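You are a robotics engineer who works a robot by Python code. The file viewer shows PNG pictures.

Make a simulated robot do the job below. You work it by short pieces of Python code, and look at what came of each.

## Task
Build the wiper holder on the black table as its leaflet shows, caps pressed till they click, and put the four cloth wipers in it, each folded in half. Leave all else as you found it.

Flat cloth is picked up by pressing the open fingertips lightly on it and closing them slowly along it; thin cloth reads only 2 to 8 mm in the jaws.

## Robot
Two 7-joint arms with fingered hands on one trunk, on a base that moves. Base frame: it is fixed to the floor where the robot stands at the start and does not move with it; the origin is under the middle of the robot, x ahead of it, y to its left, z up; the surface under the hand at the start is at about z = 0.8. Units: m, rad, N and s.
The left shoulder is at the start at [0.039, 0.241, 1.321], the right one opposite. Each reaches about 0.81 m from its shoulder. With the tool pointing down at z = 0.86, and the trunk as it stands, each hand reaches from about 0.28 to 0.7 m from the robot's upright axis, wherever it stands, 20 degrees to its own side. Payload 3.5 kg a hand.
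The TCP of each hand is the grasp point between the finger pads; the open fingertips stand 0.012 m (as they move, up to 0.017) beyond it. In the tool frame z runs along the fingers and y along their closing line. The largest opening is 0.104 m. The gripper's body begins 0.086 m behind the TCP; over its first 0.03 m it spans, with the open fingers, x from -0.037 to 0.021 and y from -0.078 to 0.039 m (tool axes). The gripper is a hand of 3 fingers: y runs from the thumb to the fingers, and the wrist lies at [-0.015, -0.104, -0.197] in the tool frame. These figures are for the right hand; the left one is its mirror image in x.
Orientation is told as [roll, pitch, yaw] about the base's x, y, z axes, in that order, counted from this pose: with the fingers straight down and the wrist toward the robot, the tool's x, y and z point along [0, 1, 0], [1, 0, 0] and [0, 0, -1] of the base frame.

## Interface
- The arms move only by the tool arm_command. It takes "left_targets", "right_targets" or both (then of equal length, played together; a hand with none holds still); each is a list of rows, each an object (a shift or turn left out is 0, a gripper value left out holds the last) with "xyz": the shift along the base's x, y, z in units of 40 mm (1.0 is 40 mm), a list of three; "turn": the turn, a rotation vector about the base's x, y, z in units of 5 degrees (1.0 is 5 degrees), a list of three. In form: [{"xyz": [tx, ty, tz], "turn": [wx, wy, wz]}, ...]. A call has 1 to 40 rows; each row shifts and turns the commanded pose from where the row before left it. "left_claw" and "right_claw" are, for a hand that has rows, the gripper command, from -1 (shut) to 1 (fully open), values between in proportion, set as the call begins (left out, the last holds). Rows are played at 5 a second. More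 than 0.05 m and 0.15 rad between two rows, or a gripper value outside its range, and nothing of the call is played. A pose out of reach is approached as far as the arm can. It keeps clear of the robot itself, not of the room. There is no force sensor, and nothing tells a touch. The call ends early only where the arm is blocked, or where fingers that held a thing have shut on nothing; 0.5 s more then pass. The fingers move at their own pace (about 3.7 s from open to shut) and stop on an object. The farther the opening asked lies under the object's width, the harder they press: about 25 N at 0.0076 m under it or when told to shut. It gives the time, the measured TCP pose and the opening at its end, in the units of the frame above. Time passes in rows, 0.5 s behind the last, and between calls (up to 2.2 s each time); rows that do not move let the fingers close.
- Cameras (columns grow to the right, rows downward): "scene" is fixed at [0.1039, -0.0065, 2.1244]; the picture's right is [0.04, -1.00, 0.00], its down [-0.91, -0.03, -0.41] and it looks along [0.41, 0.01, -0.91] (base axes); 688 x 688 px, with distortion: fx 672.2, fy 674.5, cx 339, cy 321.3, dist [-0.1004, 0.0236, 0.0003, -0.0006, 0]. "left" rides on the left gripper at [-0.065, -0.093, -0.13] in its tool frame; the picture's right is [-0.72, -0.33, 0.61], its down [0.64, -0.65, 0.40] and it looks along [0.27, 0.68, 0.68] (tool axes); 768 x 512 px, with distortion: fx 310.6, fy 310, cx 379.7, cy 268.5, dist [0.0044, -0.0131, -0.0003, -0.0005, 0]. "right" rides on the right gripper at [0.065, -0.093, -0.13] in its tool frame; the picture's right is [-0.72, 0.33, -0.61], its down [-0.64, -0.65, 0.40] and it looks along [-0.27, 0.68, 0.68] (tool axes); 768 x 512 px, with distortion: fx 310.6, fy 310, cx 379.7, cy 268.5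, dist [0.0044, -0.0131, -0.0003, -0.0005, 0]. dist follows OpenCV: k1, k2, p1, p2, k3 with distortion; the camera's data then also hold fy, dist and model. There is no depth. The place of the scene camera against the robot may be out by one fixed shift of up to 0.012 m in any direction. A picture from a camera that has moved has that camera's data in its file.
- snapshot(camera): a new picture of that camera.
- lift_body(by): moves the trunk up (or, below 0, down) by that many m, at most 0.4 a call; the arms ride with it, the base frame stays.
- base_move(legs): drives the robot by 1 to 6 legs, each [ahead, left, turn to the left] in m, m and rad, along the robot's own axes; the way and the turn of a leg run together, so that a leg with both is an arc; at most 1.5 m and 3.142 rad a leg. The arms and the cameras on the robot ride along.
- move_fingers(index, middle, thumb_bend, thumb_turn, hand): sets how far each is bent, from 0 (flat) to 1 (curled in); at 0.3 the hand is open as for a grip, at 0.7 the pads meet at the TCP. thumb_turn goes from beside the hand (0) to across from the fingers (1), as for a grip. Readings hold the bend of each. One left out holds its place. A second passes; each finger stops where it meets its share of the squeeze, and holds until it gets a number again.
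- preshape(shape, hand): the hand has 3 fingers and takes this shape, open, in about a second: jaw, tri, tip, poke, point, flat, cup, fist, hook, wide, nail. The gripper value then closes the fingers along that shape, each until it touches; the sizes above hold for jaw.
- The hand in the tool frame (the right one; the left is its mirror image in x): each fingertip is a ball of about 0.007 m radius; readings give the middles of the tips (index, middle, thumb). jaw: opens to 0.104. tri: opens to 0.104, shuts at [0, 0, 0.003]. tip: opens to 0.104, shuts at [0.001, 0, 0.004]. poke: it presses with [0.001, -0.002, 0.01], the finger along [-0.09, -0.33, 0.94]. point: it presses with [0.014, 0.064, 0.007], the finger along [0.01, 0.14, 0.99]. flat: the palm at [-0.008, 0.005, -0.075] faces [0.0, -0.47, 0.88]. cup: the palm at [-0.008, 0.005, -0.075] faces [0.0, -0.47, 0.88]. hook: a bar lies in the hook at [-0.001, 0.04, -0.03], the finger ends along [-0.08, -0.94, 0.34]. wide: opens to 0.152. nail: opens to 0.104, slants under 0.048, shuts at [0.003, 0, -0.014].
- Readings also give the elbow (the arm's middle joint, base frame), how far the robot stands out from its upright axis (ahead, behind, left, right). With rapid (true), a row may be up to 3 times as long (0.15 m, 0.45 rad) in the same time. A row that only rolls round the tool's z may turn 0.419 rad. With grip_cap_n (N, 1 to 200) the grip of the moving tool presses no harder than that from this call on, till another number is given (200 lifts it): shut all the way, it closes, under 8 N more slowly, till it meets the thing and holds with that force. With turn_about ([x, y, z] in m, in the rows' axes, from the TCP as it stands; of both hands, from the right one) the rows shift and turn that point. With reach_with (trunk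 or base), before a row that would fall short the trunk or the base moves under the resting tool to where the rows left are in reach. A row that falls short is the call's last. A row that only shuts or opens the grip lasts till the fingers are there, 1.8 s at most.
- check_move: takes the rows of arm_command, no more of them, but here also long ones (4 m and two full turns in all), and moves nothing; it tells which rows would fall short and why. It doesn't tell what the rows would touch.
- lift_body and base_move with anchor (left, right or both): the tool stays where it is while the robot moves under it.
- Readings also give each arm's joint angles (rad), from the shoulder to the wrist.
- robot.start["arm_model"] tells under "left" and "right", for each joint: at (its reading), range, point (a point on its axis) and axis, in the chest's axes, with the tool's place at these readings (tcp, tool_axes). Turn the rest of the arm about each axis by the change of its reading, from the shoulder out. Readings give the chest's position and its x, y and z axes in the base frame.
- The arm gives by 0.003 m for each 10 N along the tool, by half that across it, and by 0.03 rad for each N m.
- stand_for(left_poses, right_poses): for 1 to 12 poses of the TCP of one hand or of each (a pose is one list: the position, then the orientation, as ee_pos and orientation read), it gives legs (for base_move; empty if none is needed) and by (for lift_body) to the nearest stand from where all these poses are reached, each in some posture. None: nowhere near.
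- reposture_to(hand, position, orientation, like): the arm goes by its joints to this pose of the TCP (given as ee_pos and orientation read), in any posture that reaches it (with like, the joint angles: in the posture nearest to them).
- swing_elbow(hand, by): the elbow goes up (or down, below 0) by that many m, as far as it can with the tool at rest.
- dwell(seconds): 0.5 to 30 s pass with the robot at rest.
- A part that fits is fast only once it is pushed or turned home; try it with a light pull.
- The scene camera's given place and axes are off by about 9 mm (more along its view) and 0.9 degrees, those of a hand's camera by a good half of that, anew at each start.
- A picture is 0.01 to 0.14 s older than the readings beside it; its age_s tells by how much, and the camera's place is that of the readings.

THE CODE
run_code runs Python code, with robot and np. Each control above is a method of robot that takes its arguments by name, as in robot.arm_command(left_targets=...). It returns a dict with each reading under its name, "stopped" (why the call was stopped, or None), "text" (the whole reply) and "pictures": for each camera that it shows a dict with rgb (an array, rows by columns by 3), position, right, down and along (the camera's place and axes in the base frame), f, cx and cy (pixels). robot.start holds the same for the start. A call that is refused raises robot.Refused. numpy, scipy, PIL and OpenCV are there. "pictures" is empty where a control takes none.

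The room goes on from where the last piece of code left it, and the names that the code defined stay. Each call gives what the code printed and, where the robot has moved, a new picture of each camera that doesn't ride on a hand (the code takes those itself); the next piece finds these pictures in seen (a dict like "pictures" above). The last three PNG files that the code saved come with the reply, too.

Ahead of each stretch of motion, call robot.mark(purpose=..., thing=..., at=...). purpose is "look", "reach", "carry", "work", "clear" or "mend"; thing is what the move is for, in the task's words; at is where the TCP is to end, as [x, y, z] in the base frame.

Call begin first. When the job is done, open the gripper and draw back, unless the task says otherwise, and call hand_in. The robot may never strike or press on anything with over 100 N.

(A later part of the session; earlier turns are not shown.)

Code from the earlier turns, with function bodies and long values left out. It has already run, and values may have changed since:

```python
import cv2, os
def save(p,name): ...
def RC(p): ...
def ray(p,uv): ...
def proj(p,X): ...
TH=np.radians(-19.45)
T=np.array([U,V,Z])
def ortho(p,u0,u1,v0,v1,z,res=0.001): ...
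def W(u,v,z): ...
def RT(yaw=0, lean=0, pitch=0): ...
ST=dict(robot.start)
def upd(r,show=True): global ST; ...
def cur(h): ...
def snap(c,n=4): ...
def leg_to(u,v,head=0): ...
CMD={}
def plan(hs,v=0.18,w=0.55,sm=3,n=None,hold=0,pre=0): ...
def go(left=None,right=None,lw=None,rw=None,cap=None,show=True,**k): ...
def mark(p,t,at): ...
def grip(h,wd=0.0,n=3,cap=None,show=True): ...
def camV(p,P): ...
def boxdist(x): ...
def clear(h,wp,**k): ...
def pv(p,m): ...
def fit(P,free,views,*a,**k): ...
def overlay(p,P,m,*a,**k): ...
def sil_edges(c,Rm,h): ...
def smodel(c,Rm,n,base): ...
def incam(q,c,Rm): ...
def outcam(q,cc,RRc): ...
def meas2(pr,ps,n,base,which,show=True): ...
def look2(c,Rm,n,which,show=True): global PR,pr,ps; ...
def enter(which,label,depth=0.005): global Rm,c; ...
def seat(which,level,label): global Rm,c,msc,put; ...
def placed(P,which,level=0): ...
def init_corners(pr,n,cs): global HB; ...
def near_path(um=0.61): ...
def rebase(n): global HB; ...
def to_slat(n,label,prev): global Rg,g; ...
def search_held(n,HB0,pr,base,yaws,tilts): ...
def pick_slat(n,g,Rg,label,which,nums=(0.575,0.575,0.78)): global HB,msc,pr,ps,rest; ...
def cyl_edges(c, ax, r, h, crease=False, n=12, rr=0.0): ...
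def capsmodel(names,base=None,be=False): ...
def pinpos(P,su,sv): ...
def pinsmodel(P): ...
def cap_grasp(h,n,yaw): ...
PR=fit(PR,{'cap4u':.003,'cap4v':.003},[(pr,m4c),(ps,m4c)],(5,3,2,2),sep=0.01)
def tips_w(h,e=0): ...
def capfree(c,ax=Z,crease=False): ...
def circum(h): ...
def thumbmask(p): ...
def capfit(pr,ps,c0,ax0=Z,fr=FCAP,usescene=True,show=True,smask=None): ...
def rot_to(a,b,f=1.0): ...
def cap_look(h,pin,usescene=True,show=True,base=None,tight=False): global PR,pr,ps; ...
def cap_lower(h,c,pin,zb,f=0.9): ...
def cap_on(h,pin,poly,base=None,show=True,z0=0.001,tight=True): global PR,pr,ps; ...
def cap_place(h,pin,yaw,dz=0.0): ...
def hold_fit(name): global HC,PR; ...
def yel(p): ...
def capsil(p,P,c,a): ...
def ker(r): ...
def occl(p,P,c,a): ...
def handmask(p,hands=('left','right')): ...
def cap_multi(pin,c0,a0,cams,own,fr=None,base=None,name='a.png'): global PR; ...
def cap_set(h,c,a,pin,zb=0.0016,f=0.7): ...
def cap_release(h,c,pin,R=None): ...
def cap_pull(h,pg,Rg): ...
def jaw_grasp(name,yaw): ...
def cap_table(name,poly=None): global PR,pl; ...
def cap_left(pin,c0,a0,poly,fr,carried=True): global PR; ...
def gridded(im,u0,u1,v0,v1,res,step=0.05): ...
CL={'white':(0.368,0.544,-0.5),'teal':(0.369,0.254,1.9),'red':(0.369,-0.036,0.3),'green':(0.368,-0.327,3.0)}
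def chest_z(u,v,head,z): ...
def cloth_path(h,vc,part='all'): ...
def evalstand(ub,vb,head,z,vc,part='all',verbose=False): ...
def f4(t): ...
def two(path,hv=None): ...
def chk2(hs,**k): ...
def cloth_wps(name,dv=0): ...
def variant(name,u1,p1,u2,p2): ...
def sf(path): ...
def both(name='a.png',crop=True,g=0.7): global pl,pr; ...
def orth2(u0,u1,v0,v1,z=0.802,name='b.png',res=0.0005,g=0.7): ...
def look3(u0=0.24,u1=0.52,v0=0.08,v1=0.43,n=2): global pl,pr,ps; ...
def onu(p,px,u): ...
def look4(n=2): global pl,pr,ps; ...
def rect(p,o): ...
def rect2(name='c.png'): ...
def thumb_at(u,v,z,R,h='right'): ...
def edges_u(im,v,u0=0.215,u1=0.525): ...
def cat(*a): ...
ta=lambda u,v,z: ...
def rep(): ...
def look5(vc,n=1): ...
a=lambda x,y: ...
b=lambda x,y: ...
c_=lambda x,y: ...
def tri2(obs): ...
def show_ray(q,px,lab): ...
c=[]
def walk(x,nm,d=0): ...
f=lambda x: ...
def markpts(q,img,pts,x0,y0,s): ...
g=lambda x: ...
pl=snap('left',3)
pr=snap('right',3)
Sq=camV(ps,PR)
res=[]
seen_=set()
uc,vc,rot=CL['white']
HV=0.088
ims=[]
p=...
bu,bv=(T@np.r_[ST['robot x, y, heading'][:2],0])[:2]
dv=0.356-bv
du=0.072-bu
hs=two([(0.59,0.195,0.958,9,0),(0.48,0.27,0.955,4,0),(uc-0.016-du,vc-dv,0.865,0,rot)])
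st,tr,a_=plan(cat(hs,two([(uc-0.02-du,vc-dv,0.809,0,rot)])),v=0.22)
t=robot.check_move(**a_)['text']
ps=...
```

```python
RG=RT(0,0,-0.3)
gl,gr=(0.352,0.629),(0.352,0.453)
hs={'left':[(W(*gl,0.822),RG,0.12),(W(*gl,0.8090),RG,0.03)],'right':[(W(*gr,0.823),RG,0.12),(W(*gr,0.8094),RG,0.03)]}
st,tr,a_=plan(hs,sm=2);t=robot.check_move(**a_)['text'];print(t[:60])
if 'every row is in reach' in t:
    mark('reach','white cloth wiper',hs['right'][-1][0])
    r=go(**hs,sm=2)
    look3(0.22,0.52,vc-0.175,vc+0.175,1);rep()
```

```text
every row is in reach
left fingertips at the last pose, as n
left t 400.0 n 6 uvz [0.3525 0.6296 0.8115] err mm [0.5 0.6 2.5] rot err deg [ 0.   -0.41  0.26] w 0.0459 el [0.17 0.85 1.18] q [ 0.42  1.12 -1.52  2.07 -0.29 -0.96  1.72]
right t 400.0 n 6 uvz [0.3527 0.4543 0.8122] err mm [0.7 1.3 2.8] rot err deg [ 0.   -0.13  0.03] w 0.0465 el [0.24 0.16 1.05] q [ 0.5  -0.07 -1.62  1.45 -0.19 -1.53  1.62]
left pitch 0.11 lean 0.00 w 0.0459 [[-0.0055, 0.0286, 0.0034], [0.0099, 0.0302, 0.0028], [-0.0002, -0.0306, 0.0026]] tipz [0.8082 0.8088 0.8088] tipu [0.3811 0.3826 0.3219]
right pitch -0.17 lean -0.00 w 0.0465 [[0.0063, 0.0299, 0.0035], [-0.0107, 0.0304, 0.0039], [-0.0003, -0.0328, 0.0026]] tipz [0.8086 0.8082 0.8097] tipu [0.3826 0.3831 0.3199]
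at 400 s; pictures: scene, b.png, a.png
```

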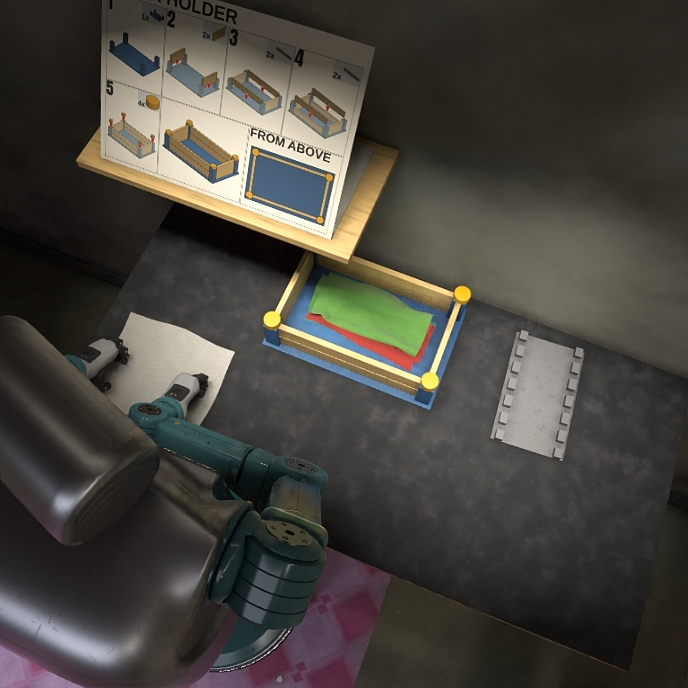

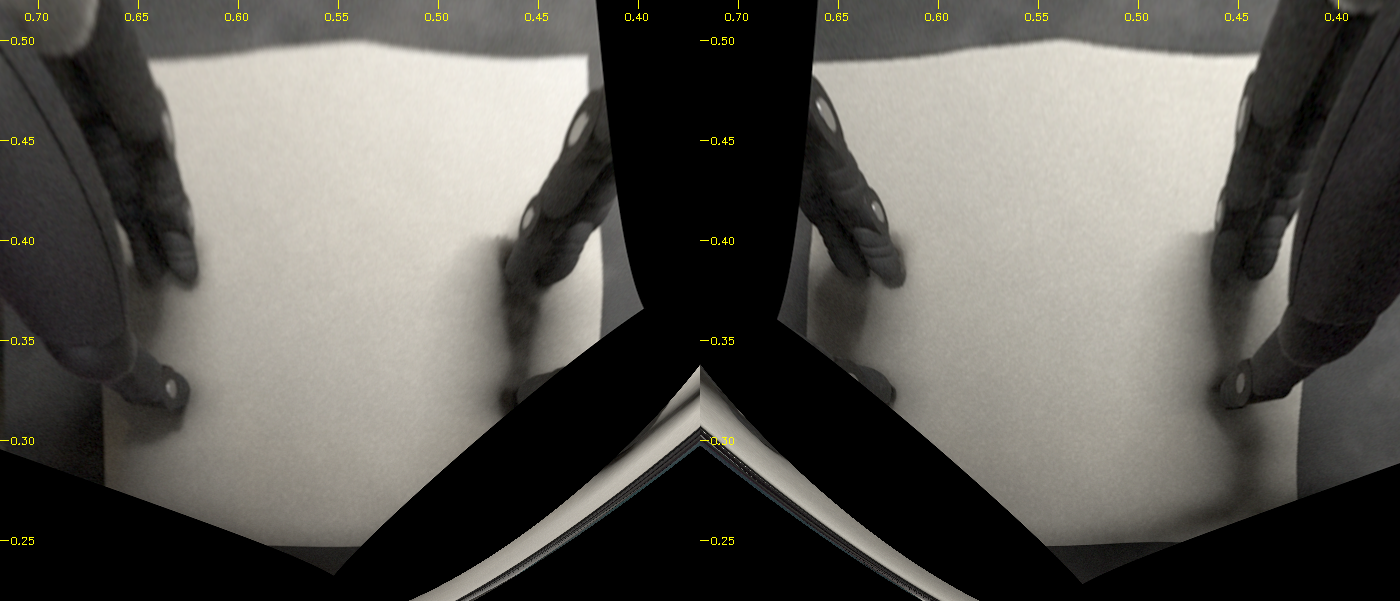

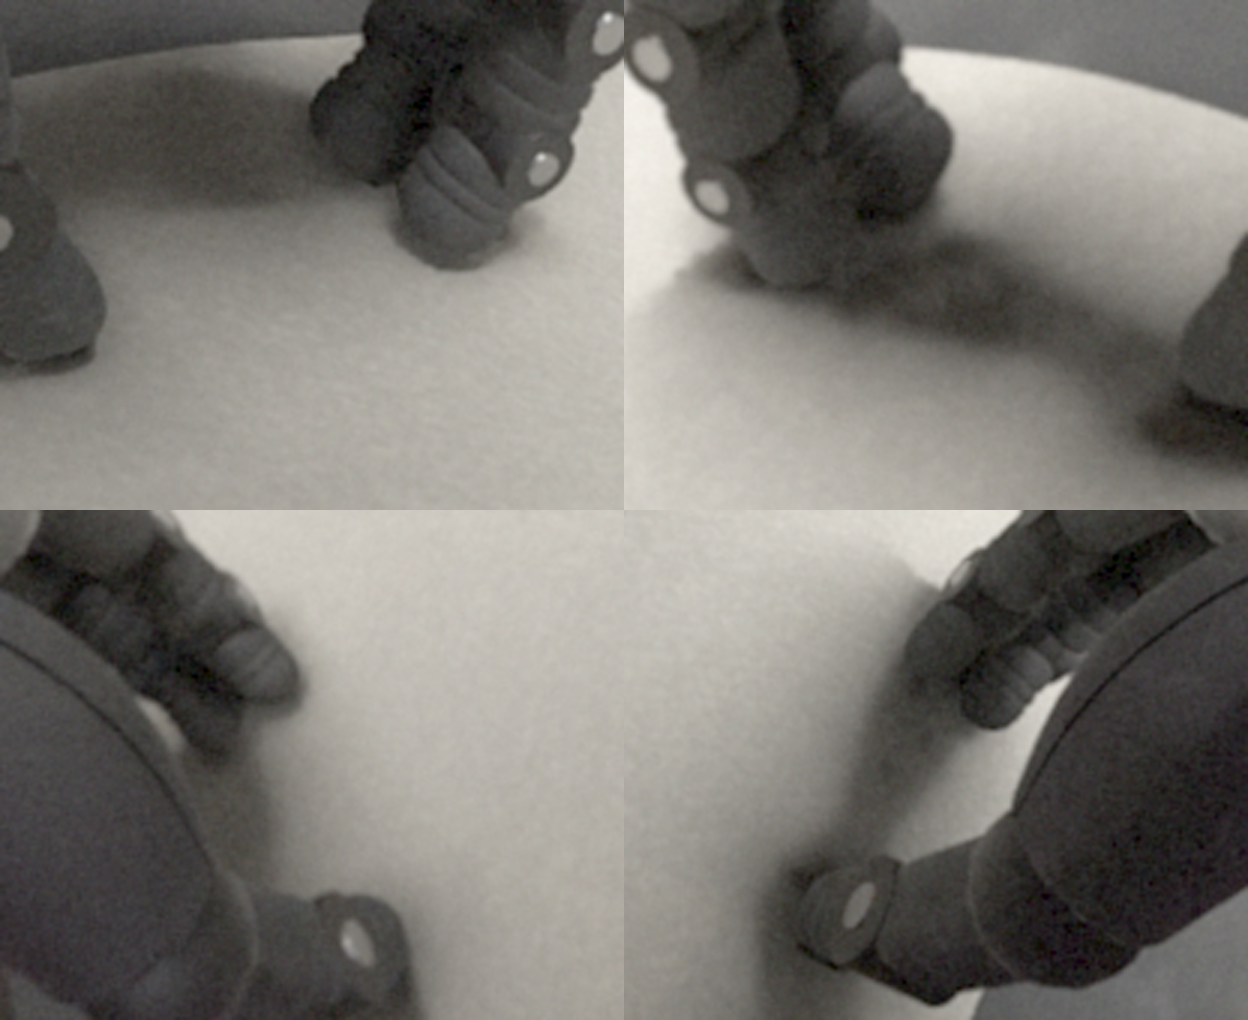

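```python
r=grip(('left','right'),0.016,n=1,cap=7)
look3(0.22,0.52,vc-0.175,vc+0.175,1);rep()
```

```text
left t 401.3 w 0.0218 tips [[-0.0065, 0.0131, 0.0011], [0.0102, 0.0178, 0.0031], [-0.0003, -0.0118, 0.0009]] uvz [0.3539 0.6292 0.8107] None
right t 401.3 w 0.0241 tips [[0.0059, 0.0169, 0.0032], [-0.0111, 0.0173, 0.0017], [0.0007, -0.0129, 0.0007]] uvz [0.3541 0.4548 0.8114] None
left pitch 0.11 lean 0.00 w 0.0218 [[-0.0065, 0.0131, 0.0011], [0.0102, 0.0178, 0.0031], [-0.0003, -0.0118, 0.0009]] tipz [0.8096 0.8076 0.8098] tipu [0.367  0.3716 0.3421]
right pitch 0.00 lean 0.11 w 0.0241 [[0.0059, 0.0169, 0.0032], [-0.0111, 0.0173, 0.0017], [0.0007, -0.0129, 0.0007]] tipz [0.8082 0.8097 0.8107] tipu [0.371  0.3714 0.3412]
at 401 s; pictures: scene, b.png, a.png
```

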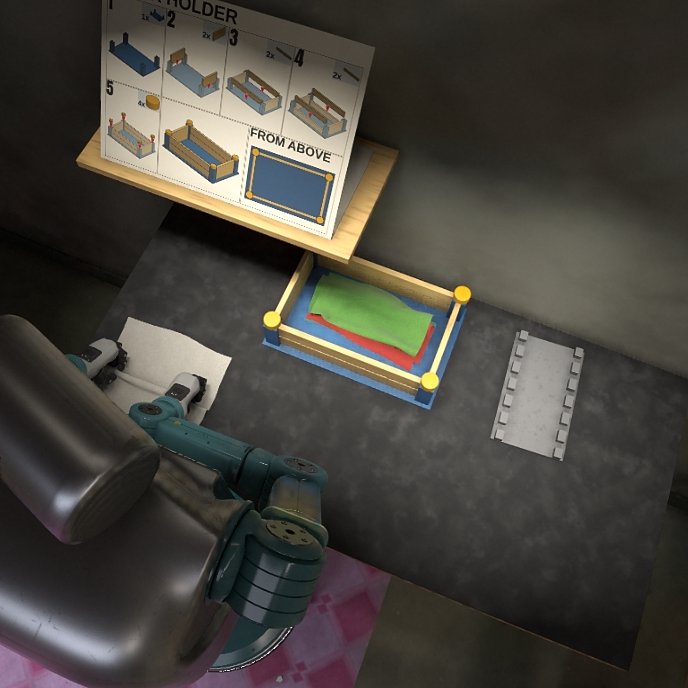

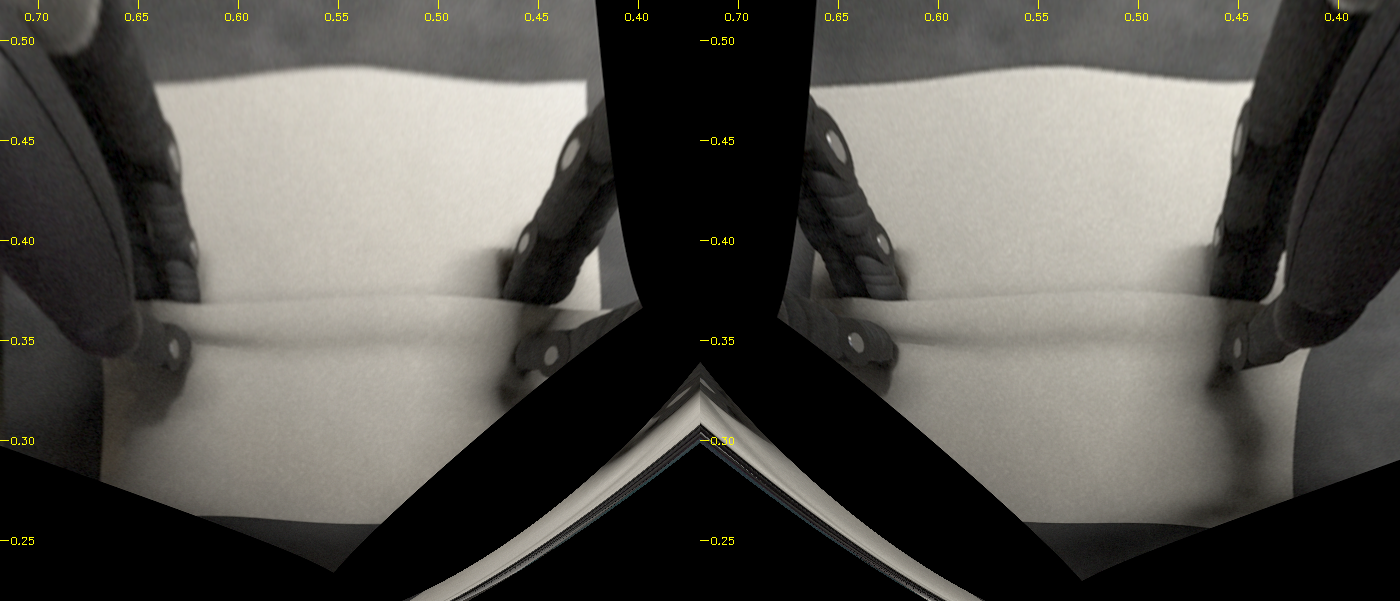

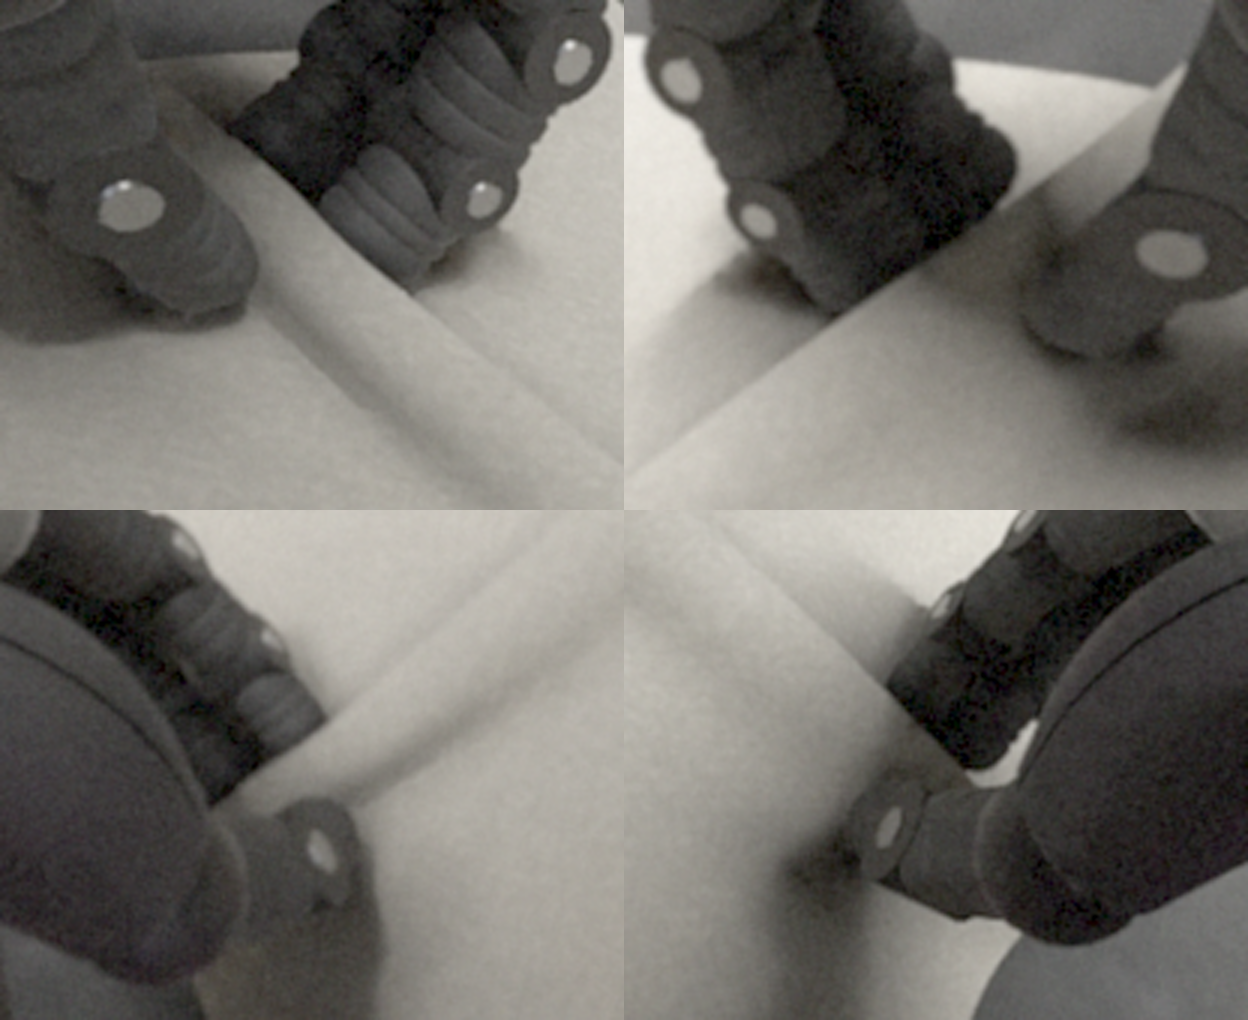

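```python
mark('carry','white cloth wiper',W(*gr,0.84))
r=go(left=[(W(0.354,gl[1],0.8104),RG,0.0022),(W(0.358,gl[1],0.84),RG,0.045)],right=[(W(0.354,gr[1],0.8108),RG,0.0022),(W(0.358,gr[1],0.84),RG,0.045)],lw=0,rw=0,cap=12,sm=1)
look3(0.22,0.52,vc-0.175,vc+0.175,1);rep()
```

```text
left t 403.7 n 9 uvz [0.3576 0.63   0.8397] err mm [-0.4  1.  -0.3] rot err deg [0.11 0.1  0.14] w 0.004 el [0.17 0.86 1.19] q [ 0.45  1.18 -1.5   2.17 -0.21 -1.    1.66]
right t 403.7 n 9 uvz [0.3582 0.4537 0.8402] err mm [0.2 0.7 0.2] rot err deg [-0.    0.1   0.03] w 0.0046 el [0.25 0.16 1.06] q [ 0.52 -0.06 -1.58  1.55 -0.17 -1.61  1.57]
left pitch -0.40 lean 0.11 w 0.004 [[-0.0059, 0.0079, 0.0023], [0.0111, 0.005, 0.0018], [-0.0003, -0.0048, 0.001]] tipz [0.8373 0.8379 0.8387] tipu [0.3655 0.3626 0.3528]
right pitch -0.40 lean -0.00 w 0.0046 [[0.0068, 0.0075, 0.0034], [-0.0117, 0.0054, 0.0022], [0.0005, -0.0059, 0.0006]] tipz [0.8367 0.838  0.8396] tipu [0.3657 0.3636 0.3523]
at 404 s; pictures: scene, b.png, a.png
```

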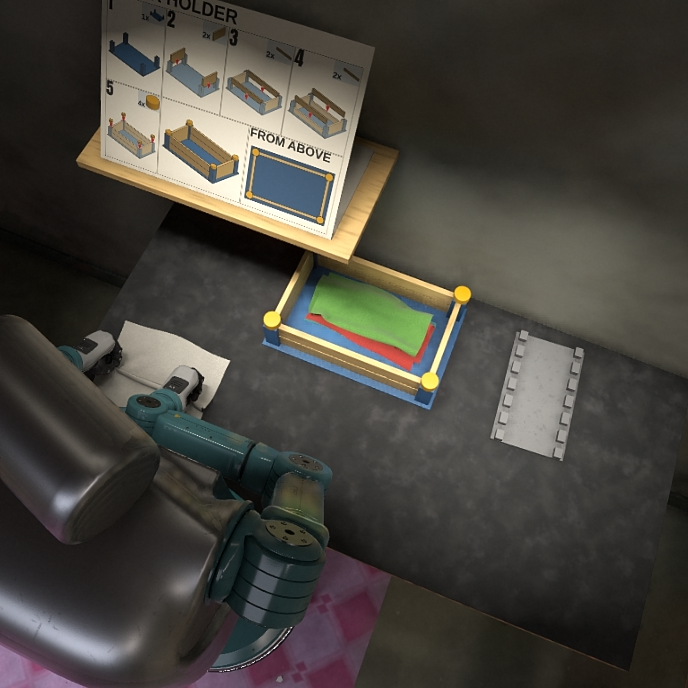

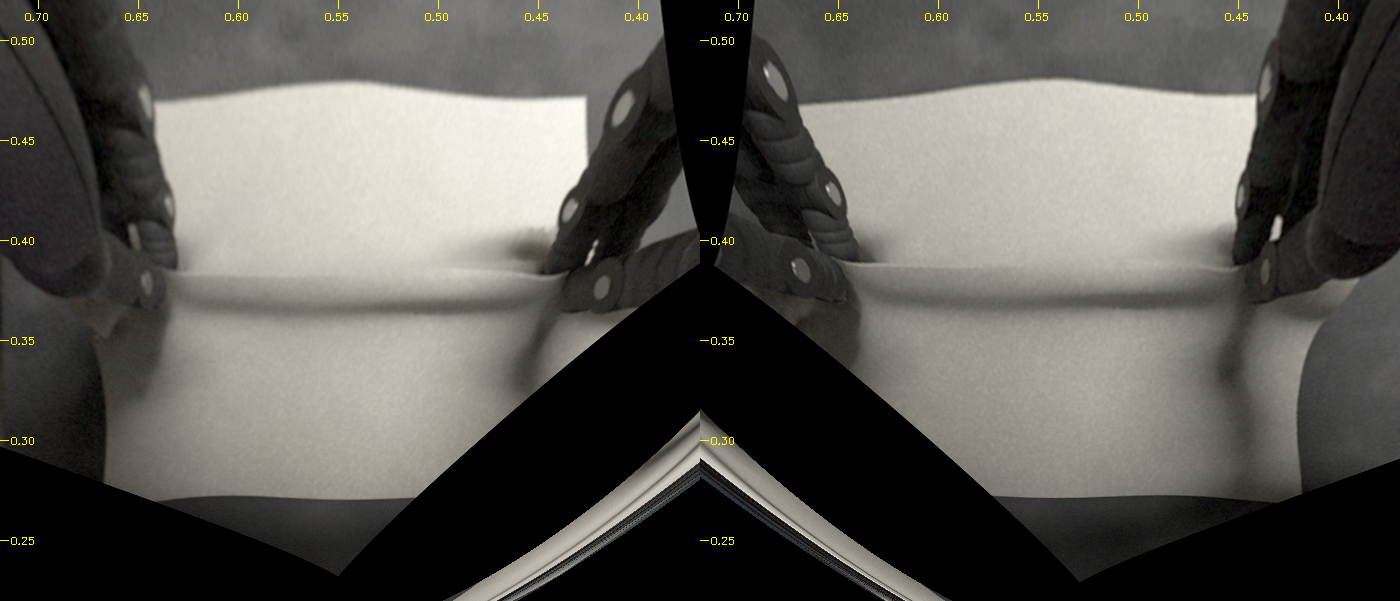

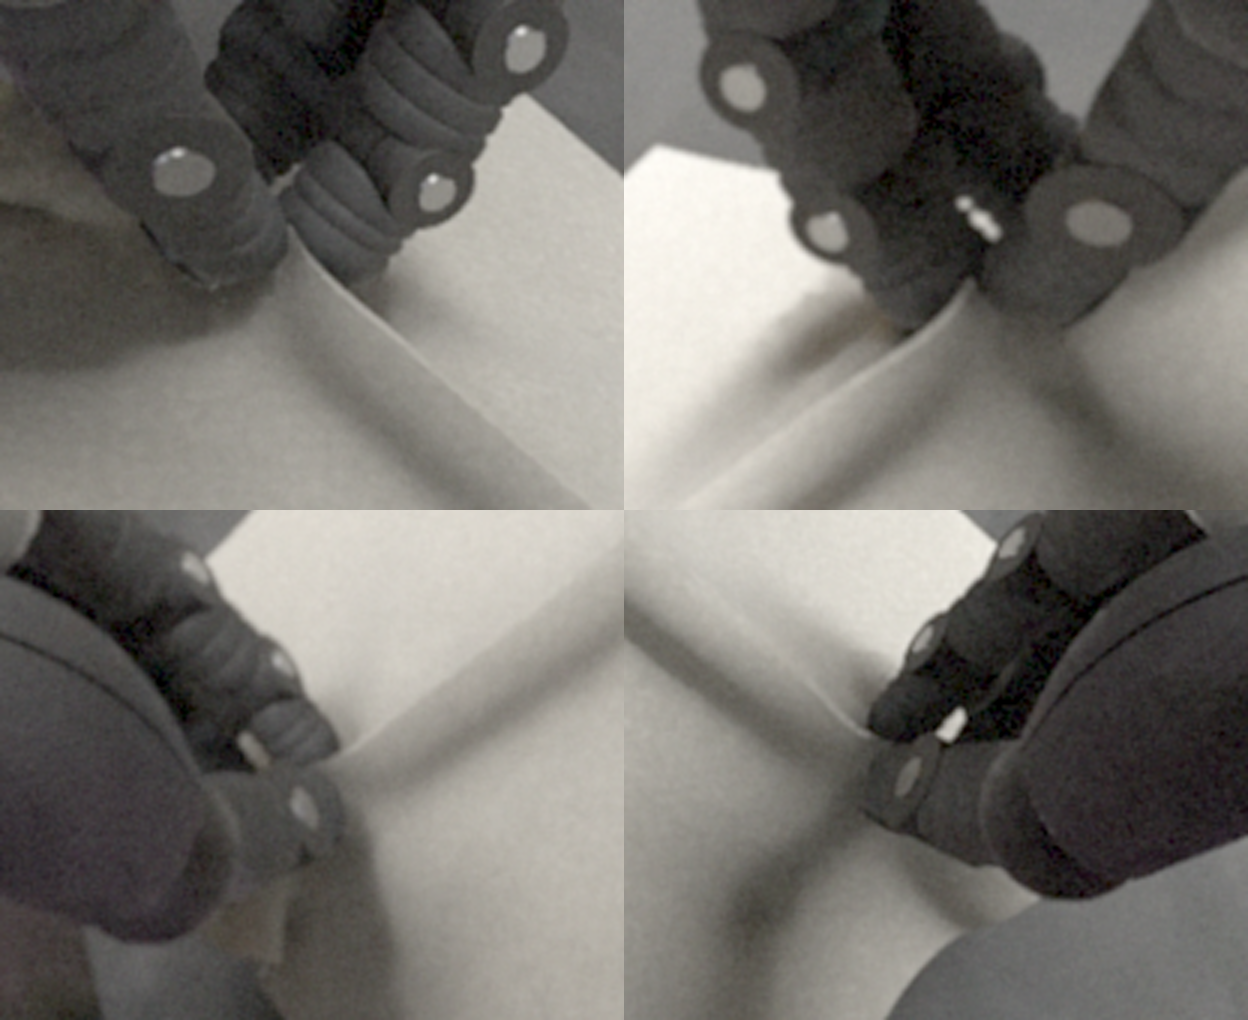

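```python
HV=0.0882;vq=0.188
lay=[(0.60,vq,1.03,22,0),(0.60,vq,0.96,12,0),(0.63,vq,0.90,9,0),(0.70,vq,0.85,15,0)]
print(sf(lay))
hs=two([(0.365,0.541,0.87,0,0,0.07),(0.405,0.515,0.94,2,0,0.11),(0.46,0.43,0.99,5,0,0.16),(0.50,0.30,1.036,8,0,0.18)])
clear('left',hs['left']);clear('right',hs['right']);chk2(hs)
chk2(cat(hs,two(lay)),v=0.25)
```

```text
{'legs': [], 'by': -0.3}
left shelf clearance 0.063 at 15 wall 0.261 ik 0.0001 wrist end [0.3691 0.4033 1.2168] q [ 0.98  0.36 -1.33  2.11  0.23 -1.79  1.39]
right shelf clearance 0.063 at 15 wall 0.261 ik 0.0 wrist end [0.3691 0.1967 1.2168] q [ 0.79  0.71 -1.09  2.31  0.26 -1.64  1.22]
16 rows; ['every row is in reach']
24 rows; ['left hand would fall short: row 23, 24 (row 23: joint 2 at its end (1 is at the shoulder); short by 0.021 m and 0.017 rad; the last pose is in reach with the trunk moved by -0.15 m; with reach_with the robot looks for a place from which the rows are in reach)']
at 404 s; pictures: scene
```

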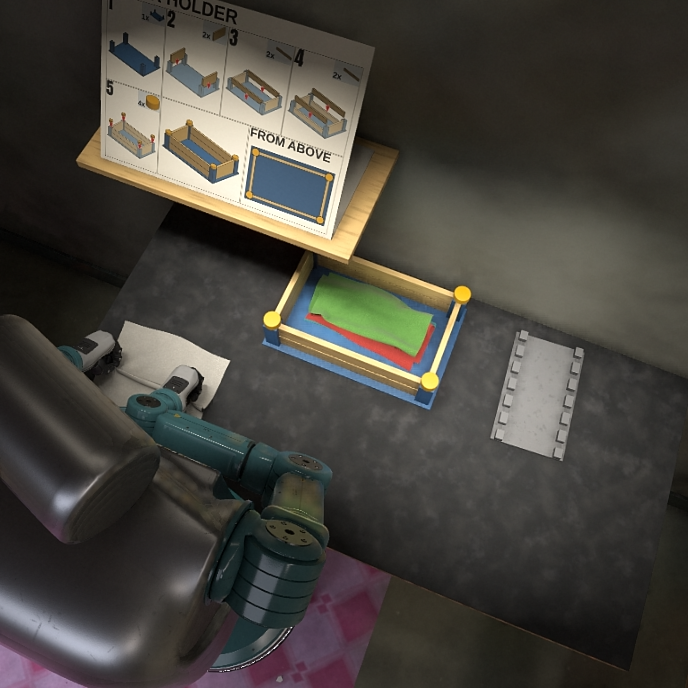

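```python
mark('carry','white cloth wiper',W(0.505,vq-HV,1.036))
r=go(**hs)
if not r['stopped']:
    r=upd(robot.base_move(legs=[leg_to(0.082,0.24,0)]),False);CMD.clear()
    print(r['stopped'],ST['time'],T@np.r_[ST['robot x, y, heading'][:2],0],np.degrees(ST['robot x, y, heading'][2]-TH))
    for h in('left','right'):print(h,T@cur(h)[0])
look4(1)
```

```text
left t 407.6 n 16 uvz [0.4994 0.3884 1.0358] err mm [-0.6  0.2 -0.2] rot err deg [-0.11 -0.02  0.01] w 0.0026 el [0.35 0.68 1.16] q [ 0.99  0.37 -1.34  2.11  0.24 -1.78  1.4 ]
right t 407.6 n 16 uvz [0.4996 0.2124 1.0363] err mm [-0.4  0.6  0.3] rot err deg [-0.    0.32  0.03] w 0.0043 el [ 0.29 -0.06  1.15] q [ 0.8   0.71 -1.1   2.31  0.27 -1.64  1.23]
None 409.4 [0.0834 0.2419 0.    ] 0.5423927606828314
left [0.5077 0.2787 1.0357]
right [0.5083 0.1027 1.0358]
left 0.0026 [[-0.0071, 0.0061, 0.0027], [0.0108, 0.0042, 0.0029], [-0.0003, -0.0048, 0.001]]
right 0.0043 [[0.0068, 0.0075, 0.0034], [-0.0117, 0.0054, 0.0022], [0.0005, -0.0059, 0.0006]]
at 409 s; pictures: scene, b.png, a.png
```

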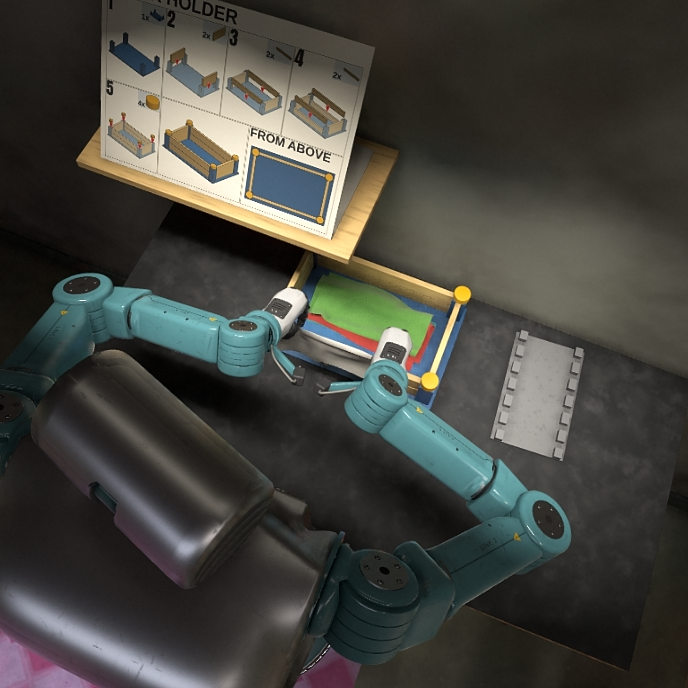

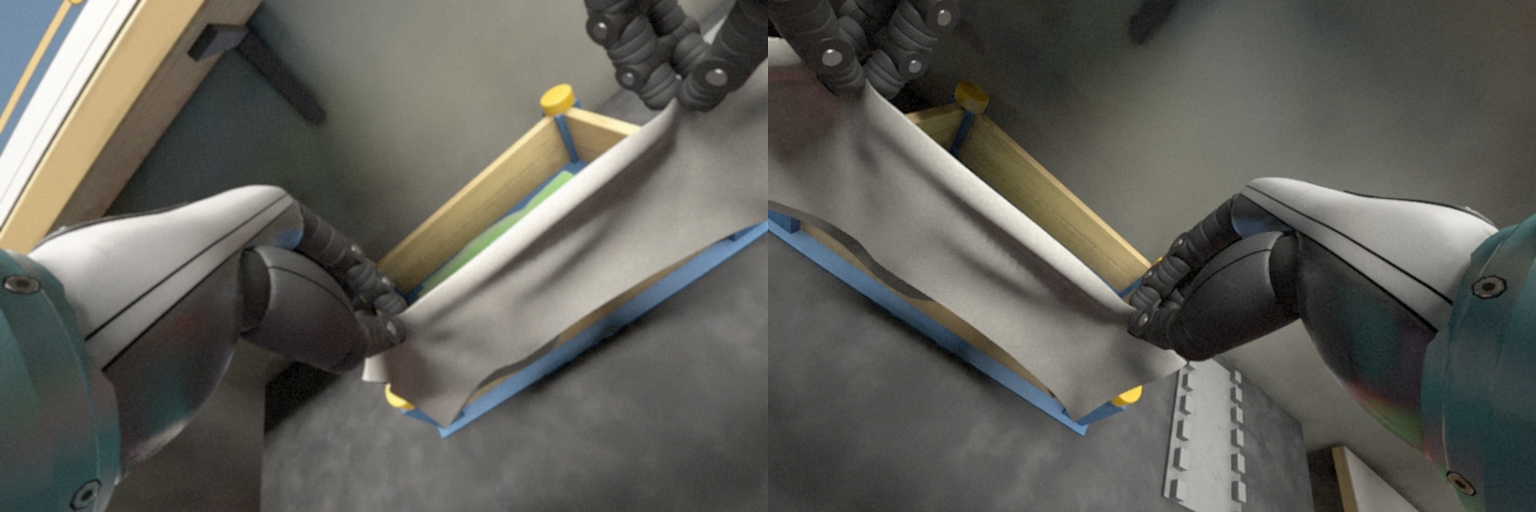

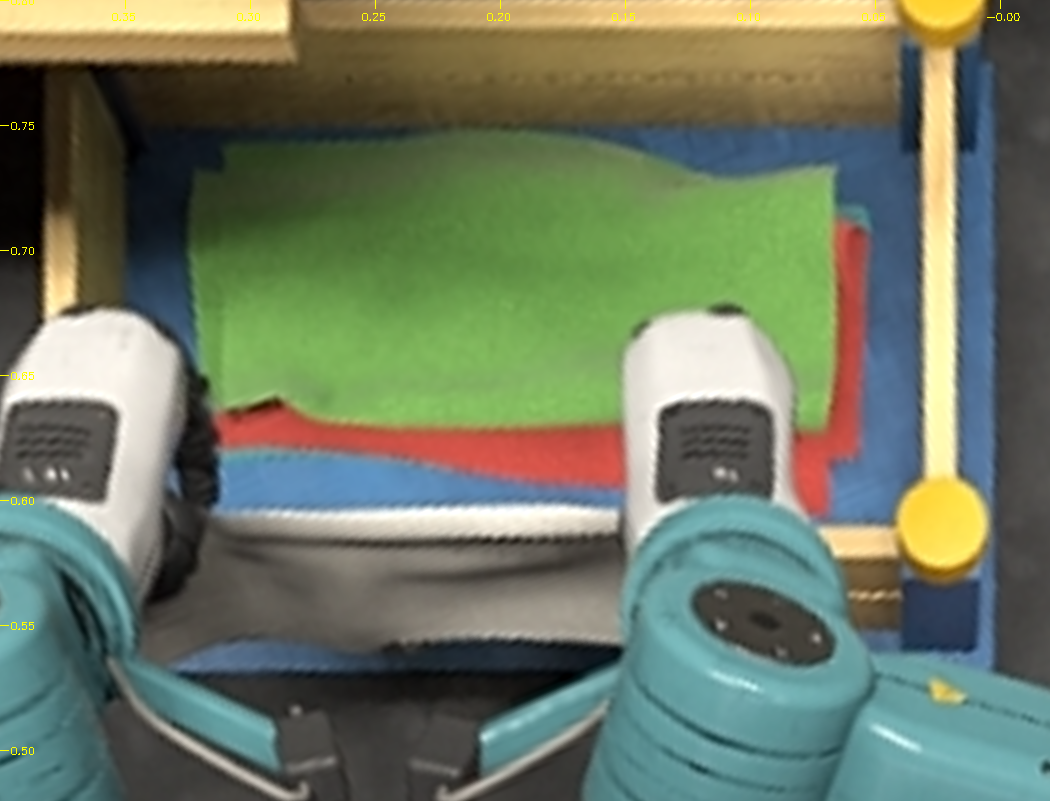

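```python
pl=snap('left',3);pr=snap('right',3)
Lq=camV(pl,PR);Rq=camV(pr,PR)
def hemfit(q,px):
    return [np.round(onu(q,np.array(px,float),u_),3).tolist() for u_ in(0.50,0.51,0.52)]
print('near L corner',hemfit(pl,(447,428)));print('near R corner',hemfit(pr,(1076-768,423)))
print('cross',tri2([(Lq,np.array([561,335.])),(Rq,np.array([925-768,296.]))]))
print('far hem L',hemfit(pl,(480,392)),hemfit(pl,(530,362)))
save(cv2.resize(g(pl['rgb'][180:450,340:768]),None,fx=3,fy=3,interpolation=cv2.INTER_CUBIC),'a.png')
save(cv2.resize(g(pr['rgb'][170:450,0:438]),None,fx=3,fy=3,interpolation=cv2.INTER_CUBIC),'b.png')
```

```text
near L corner [[0.5, 0.327, 0.901], [0.51, 0.337, 0.877], [0.52, 0.348, 0.852]]
near R corner [[0.5, 0.055, 0.897], [0.51, 0.045, 0.874], [0.52, 0.036, 0.852]]
cross (array([0.5127, 0.2086, 0.9042]), [array([-0.7, -1.2]), array([-1.3,  0.9])])
far hem L [[0.5, 0.28, 0.923], [0.51, 0.287, 0.901], [0.52, 0.293, 0.879]] [[0.5, 0.238, 0.921], [0.51, 0.24, 0.898], [0.52, 0.242, 0.876]]
at 410 s; pictures: a.png, b.png
```

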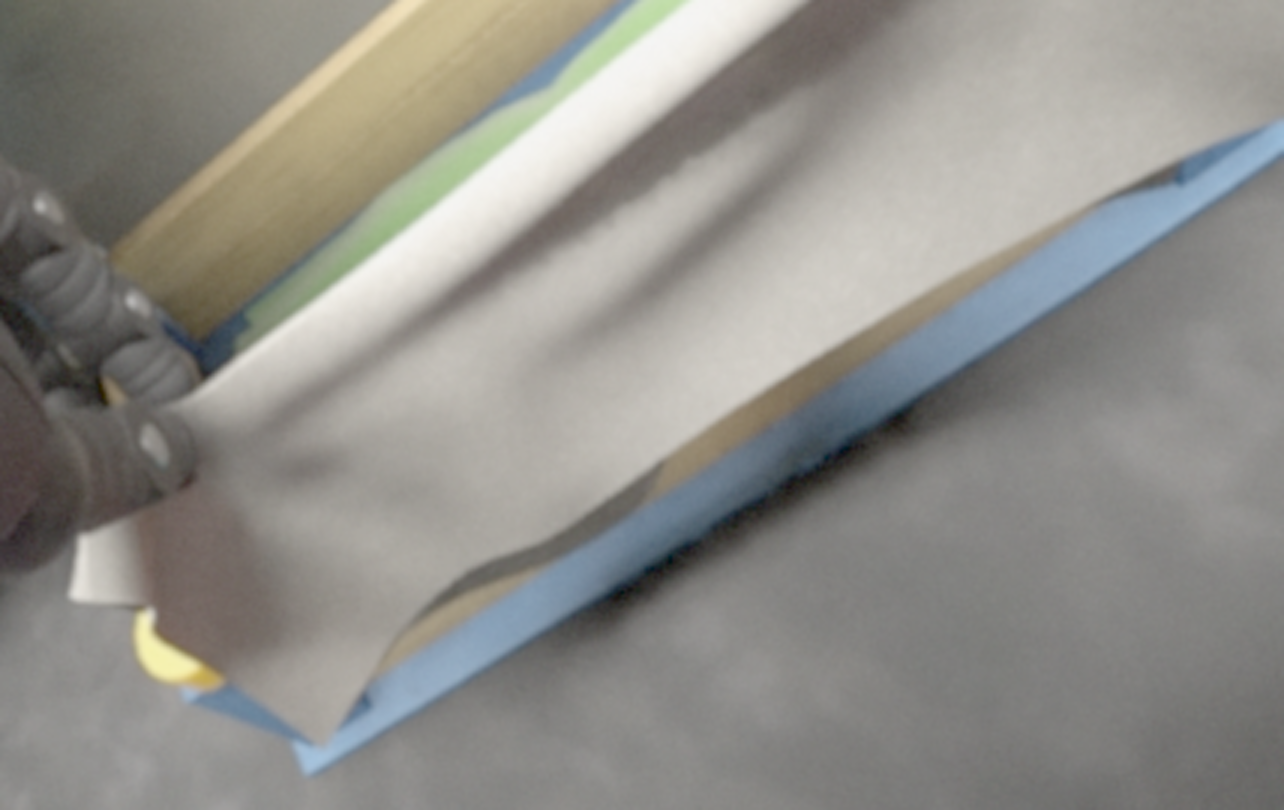

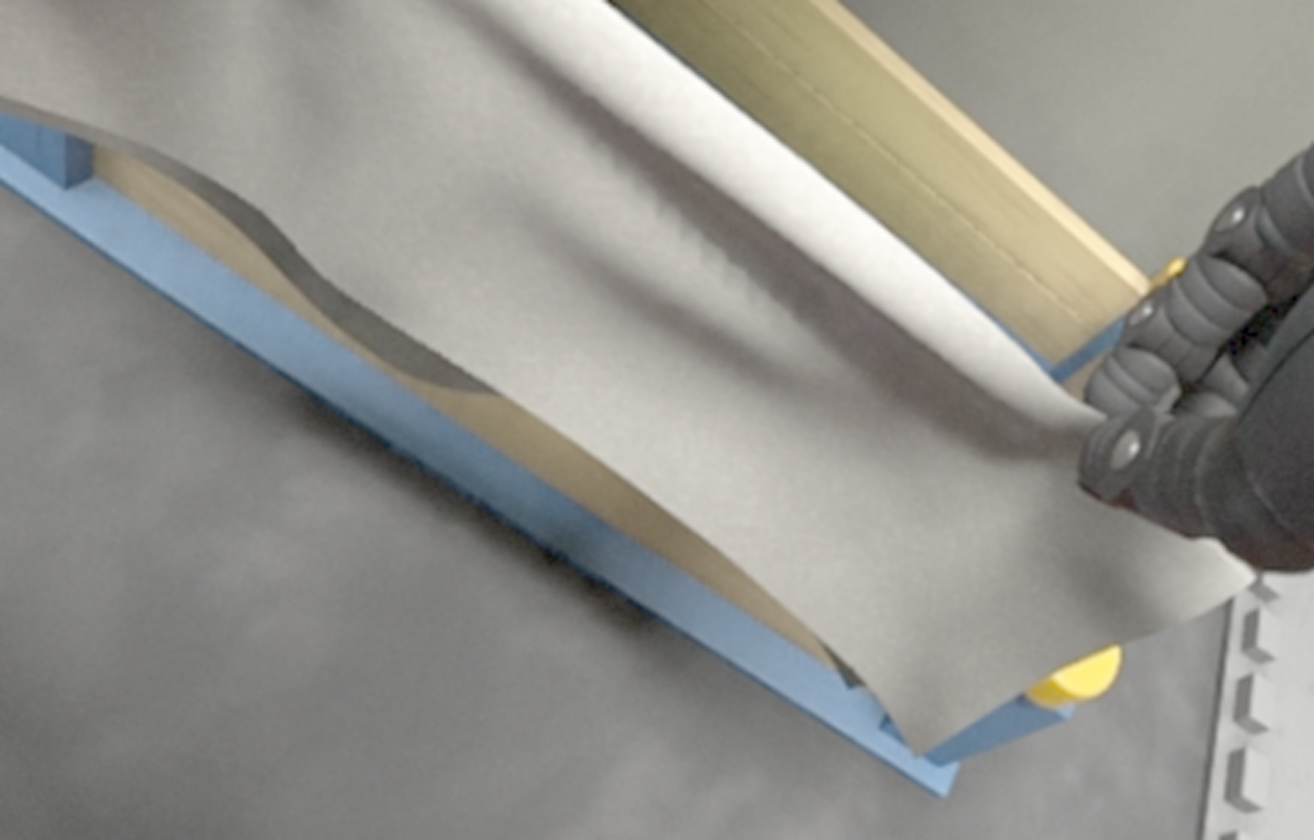

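```python
path=[(0.54,vq,1.042,15,0,0.12),(0.598,vq,1.036,23,0,0.11),(0.594,vq,0.985,14,0,0.09),(0.589,vq,0.957,10,0,0.06),(0.617,vq,0.931,9,0,0.07),(0.645,vq,0.905,10,0,0.08),(0.675,vq,0.882,12,0,0.08),(0.694,vq,0.868,14,0,0.07),(0.704,vq,0.859,15,0,0.05)]
hs=two(path);clear('left',hs['left'])
st,tr,a_=plan(hs);t=robot.check_move(**a_)['text'];print(t[:60],len(tr['left']))
if 'every row is in reach' in t:
    mark('carry','white cloth wiper',hs['right'][-1][0])
    r=go(**hs)
    look4(1);orth2(0.55,0.76,0.02,0.36,0.822,'c.png')
```

```text
left shelf clearance 0.023 at 3 wall 0.061 ik 0.0 wrist end [0.552  0.2913 1.0225] q [ 0.96  0.01 -1.44  0.77  0.01 -0.75  1.43]
every row is in reach
left fingertips at the last pose, as n 22
left t 414.5 n 22 uvz [0.7043 0.2752 0.8592] err mm [ 0.3 -1.   0.2] rot err deg [-0.11  0.1   0.11] w 0.0026 el [0.36 0.46 1.14] q [ 0.96  0.01 -1.41  0.77 -0.   -0.75  1.41]
right t 414.5 n 22 uvz [0.7036 0.0992 0.8594] err mm [-0.4 -0.6  0.4] rot err deg [ 0.11  0.22 -0.  ] w 0.0043 el [ 0.34 -0.07  1.12] q [ 0.83  0.32 -1.18  1.06 -0.   -0.72  1.21]
left 0.0026 [[-0.0071, 0.0061, 0.0027], [0.0108, 0.0042, 0.0029], [-0.0003, -0.0048, 0.001]]
right 0.0043 [[0.0068, 0.0075, 0.0034], [-0.0117, 0.0054, 0.0022], [0.0005, -0.0059, 0.0006]]
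at 415 s; pictures: scene, b.png, a.png, c.png
```

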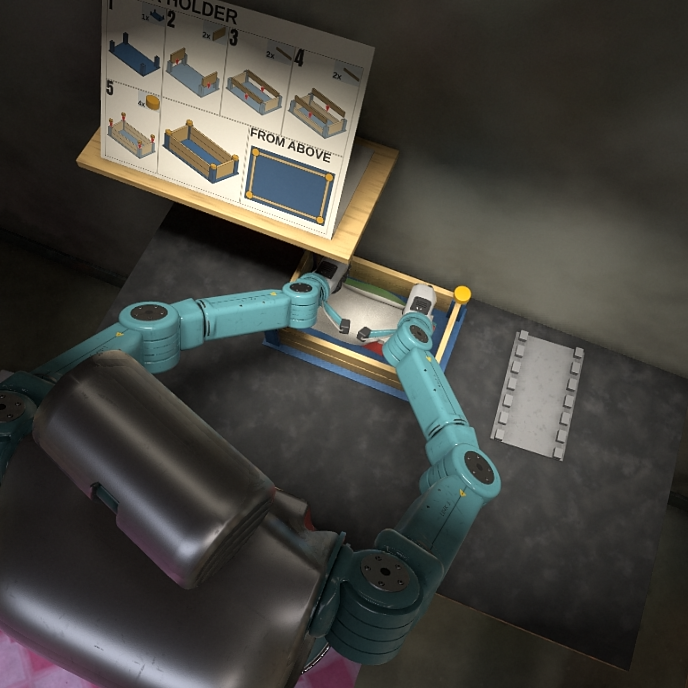

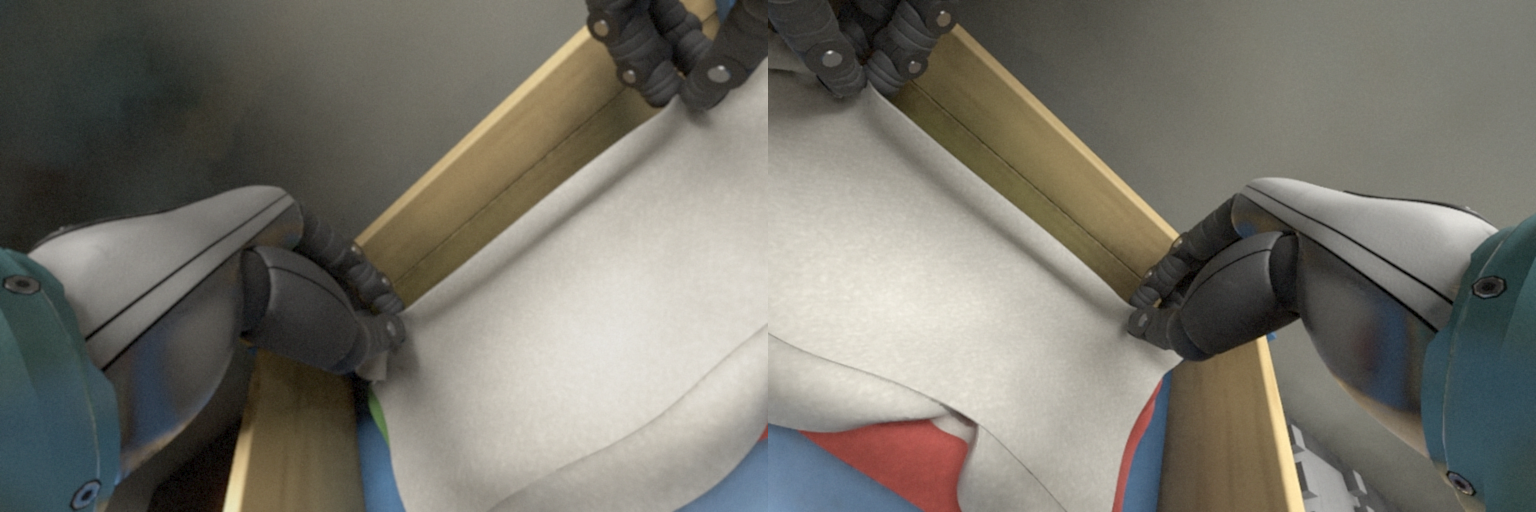

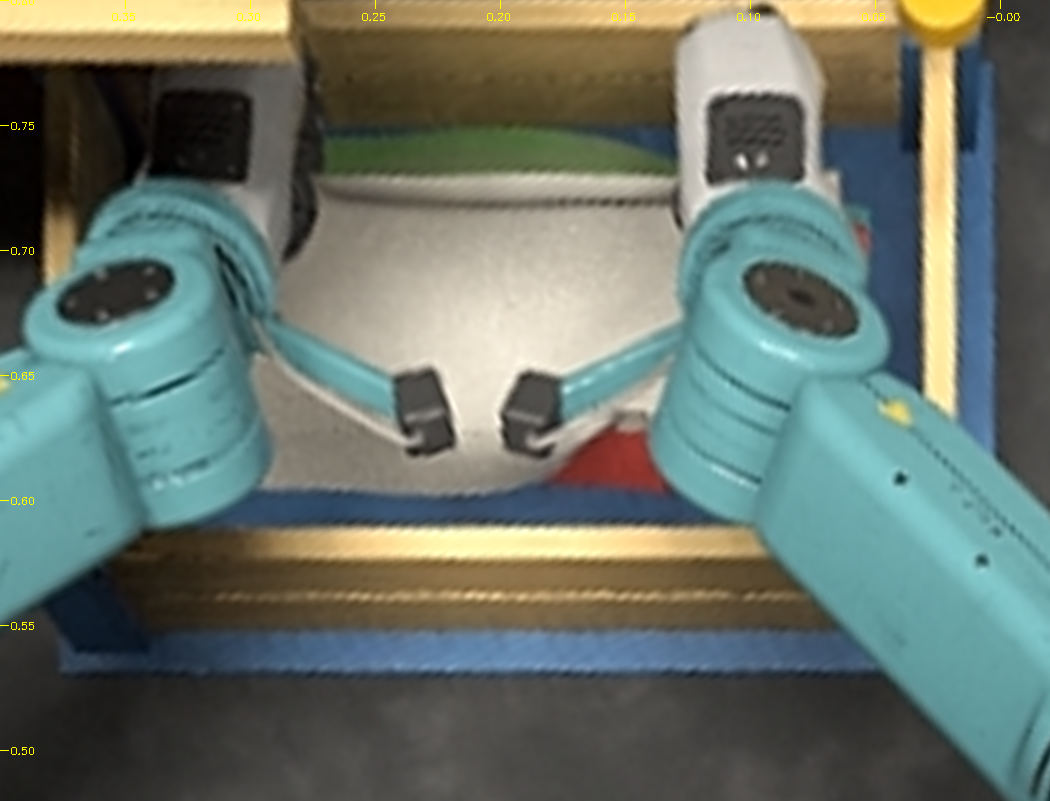

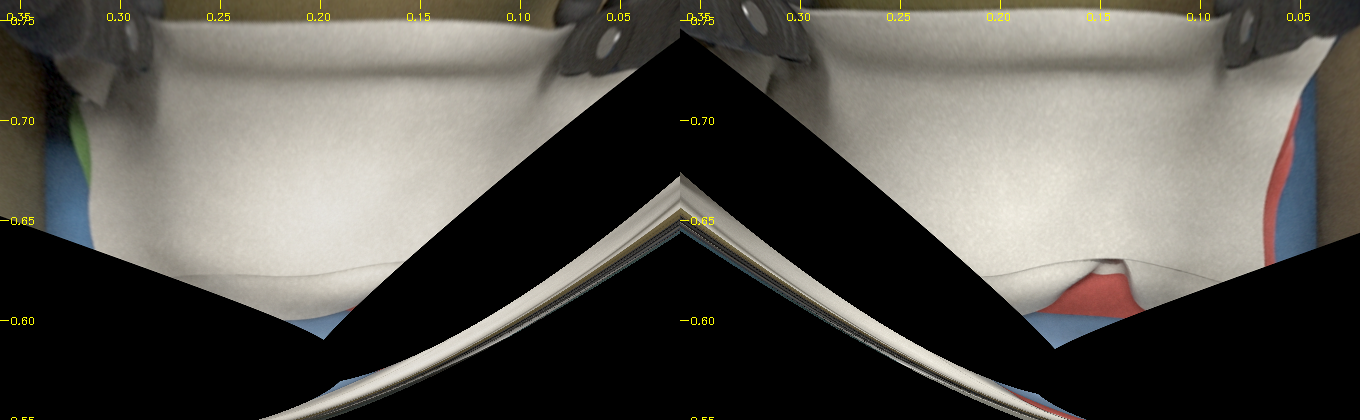

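```python
pl=snap('left',3);pr=snap('right',3);ps=snap('scene',4)
save(cv2.resize(pl['rgb'][300:512,360:768],None,fx=3,fy=3,interpolation=cv2.INTER_CUBIC),'a.png')
save(cv2.resize(pr['rgb'][300:512,0:408],None,fx=3,fy=3,interpolation=cv2.INTER_CUBIC),'b.png')
```

```text
at 415 s; pictures: a.png, b.png
```

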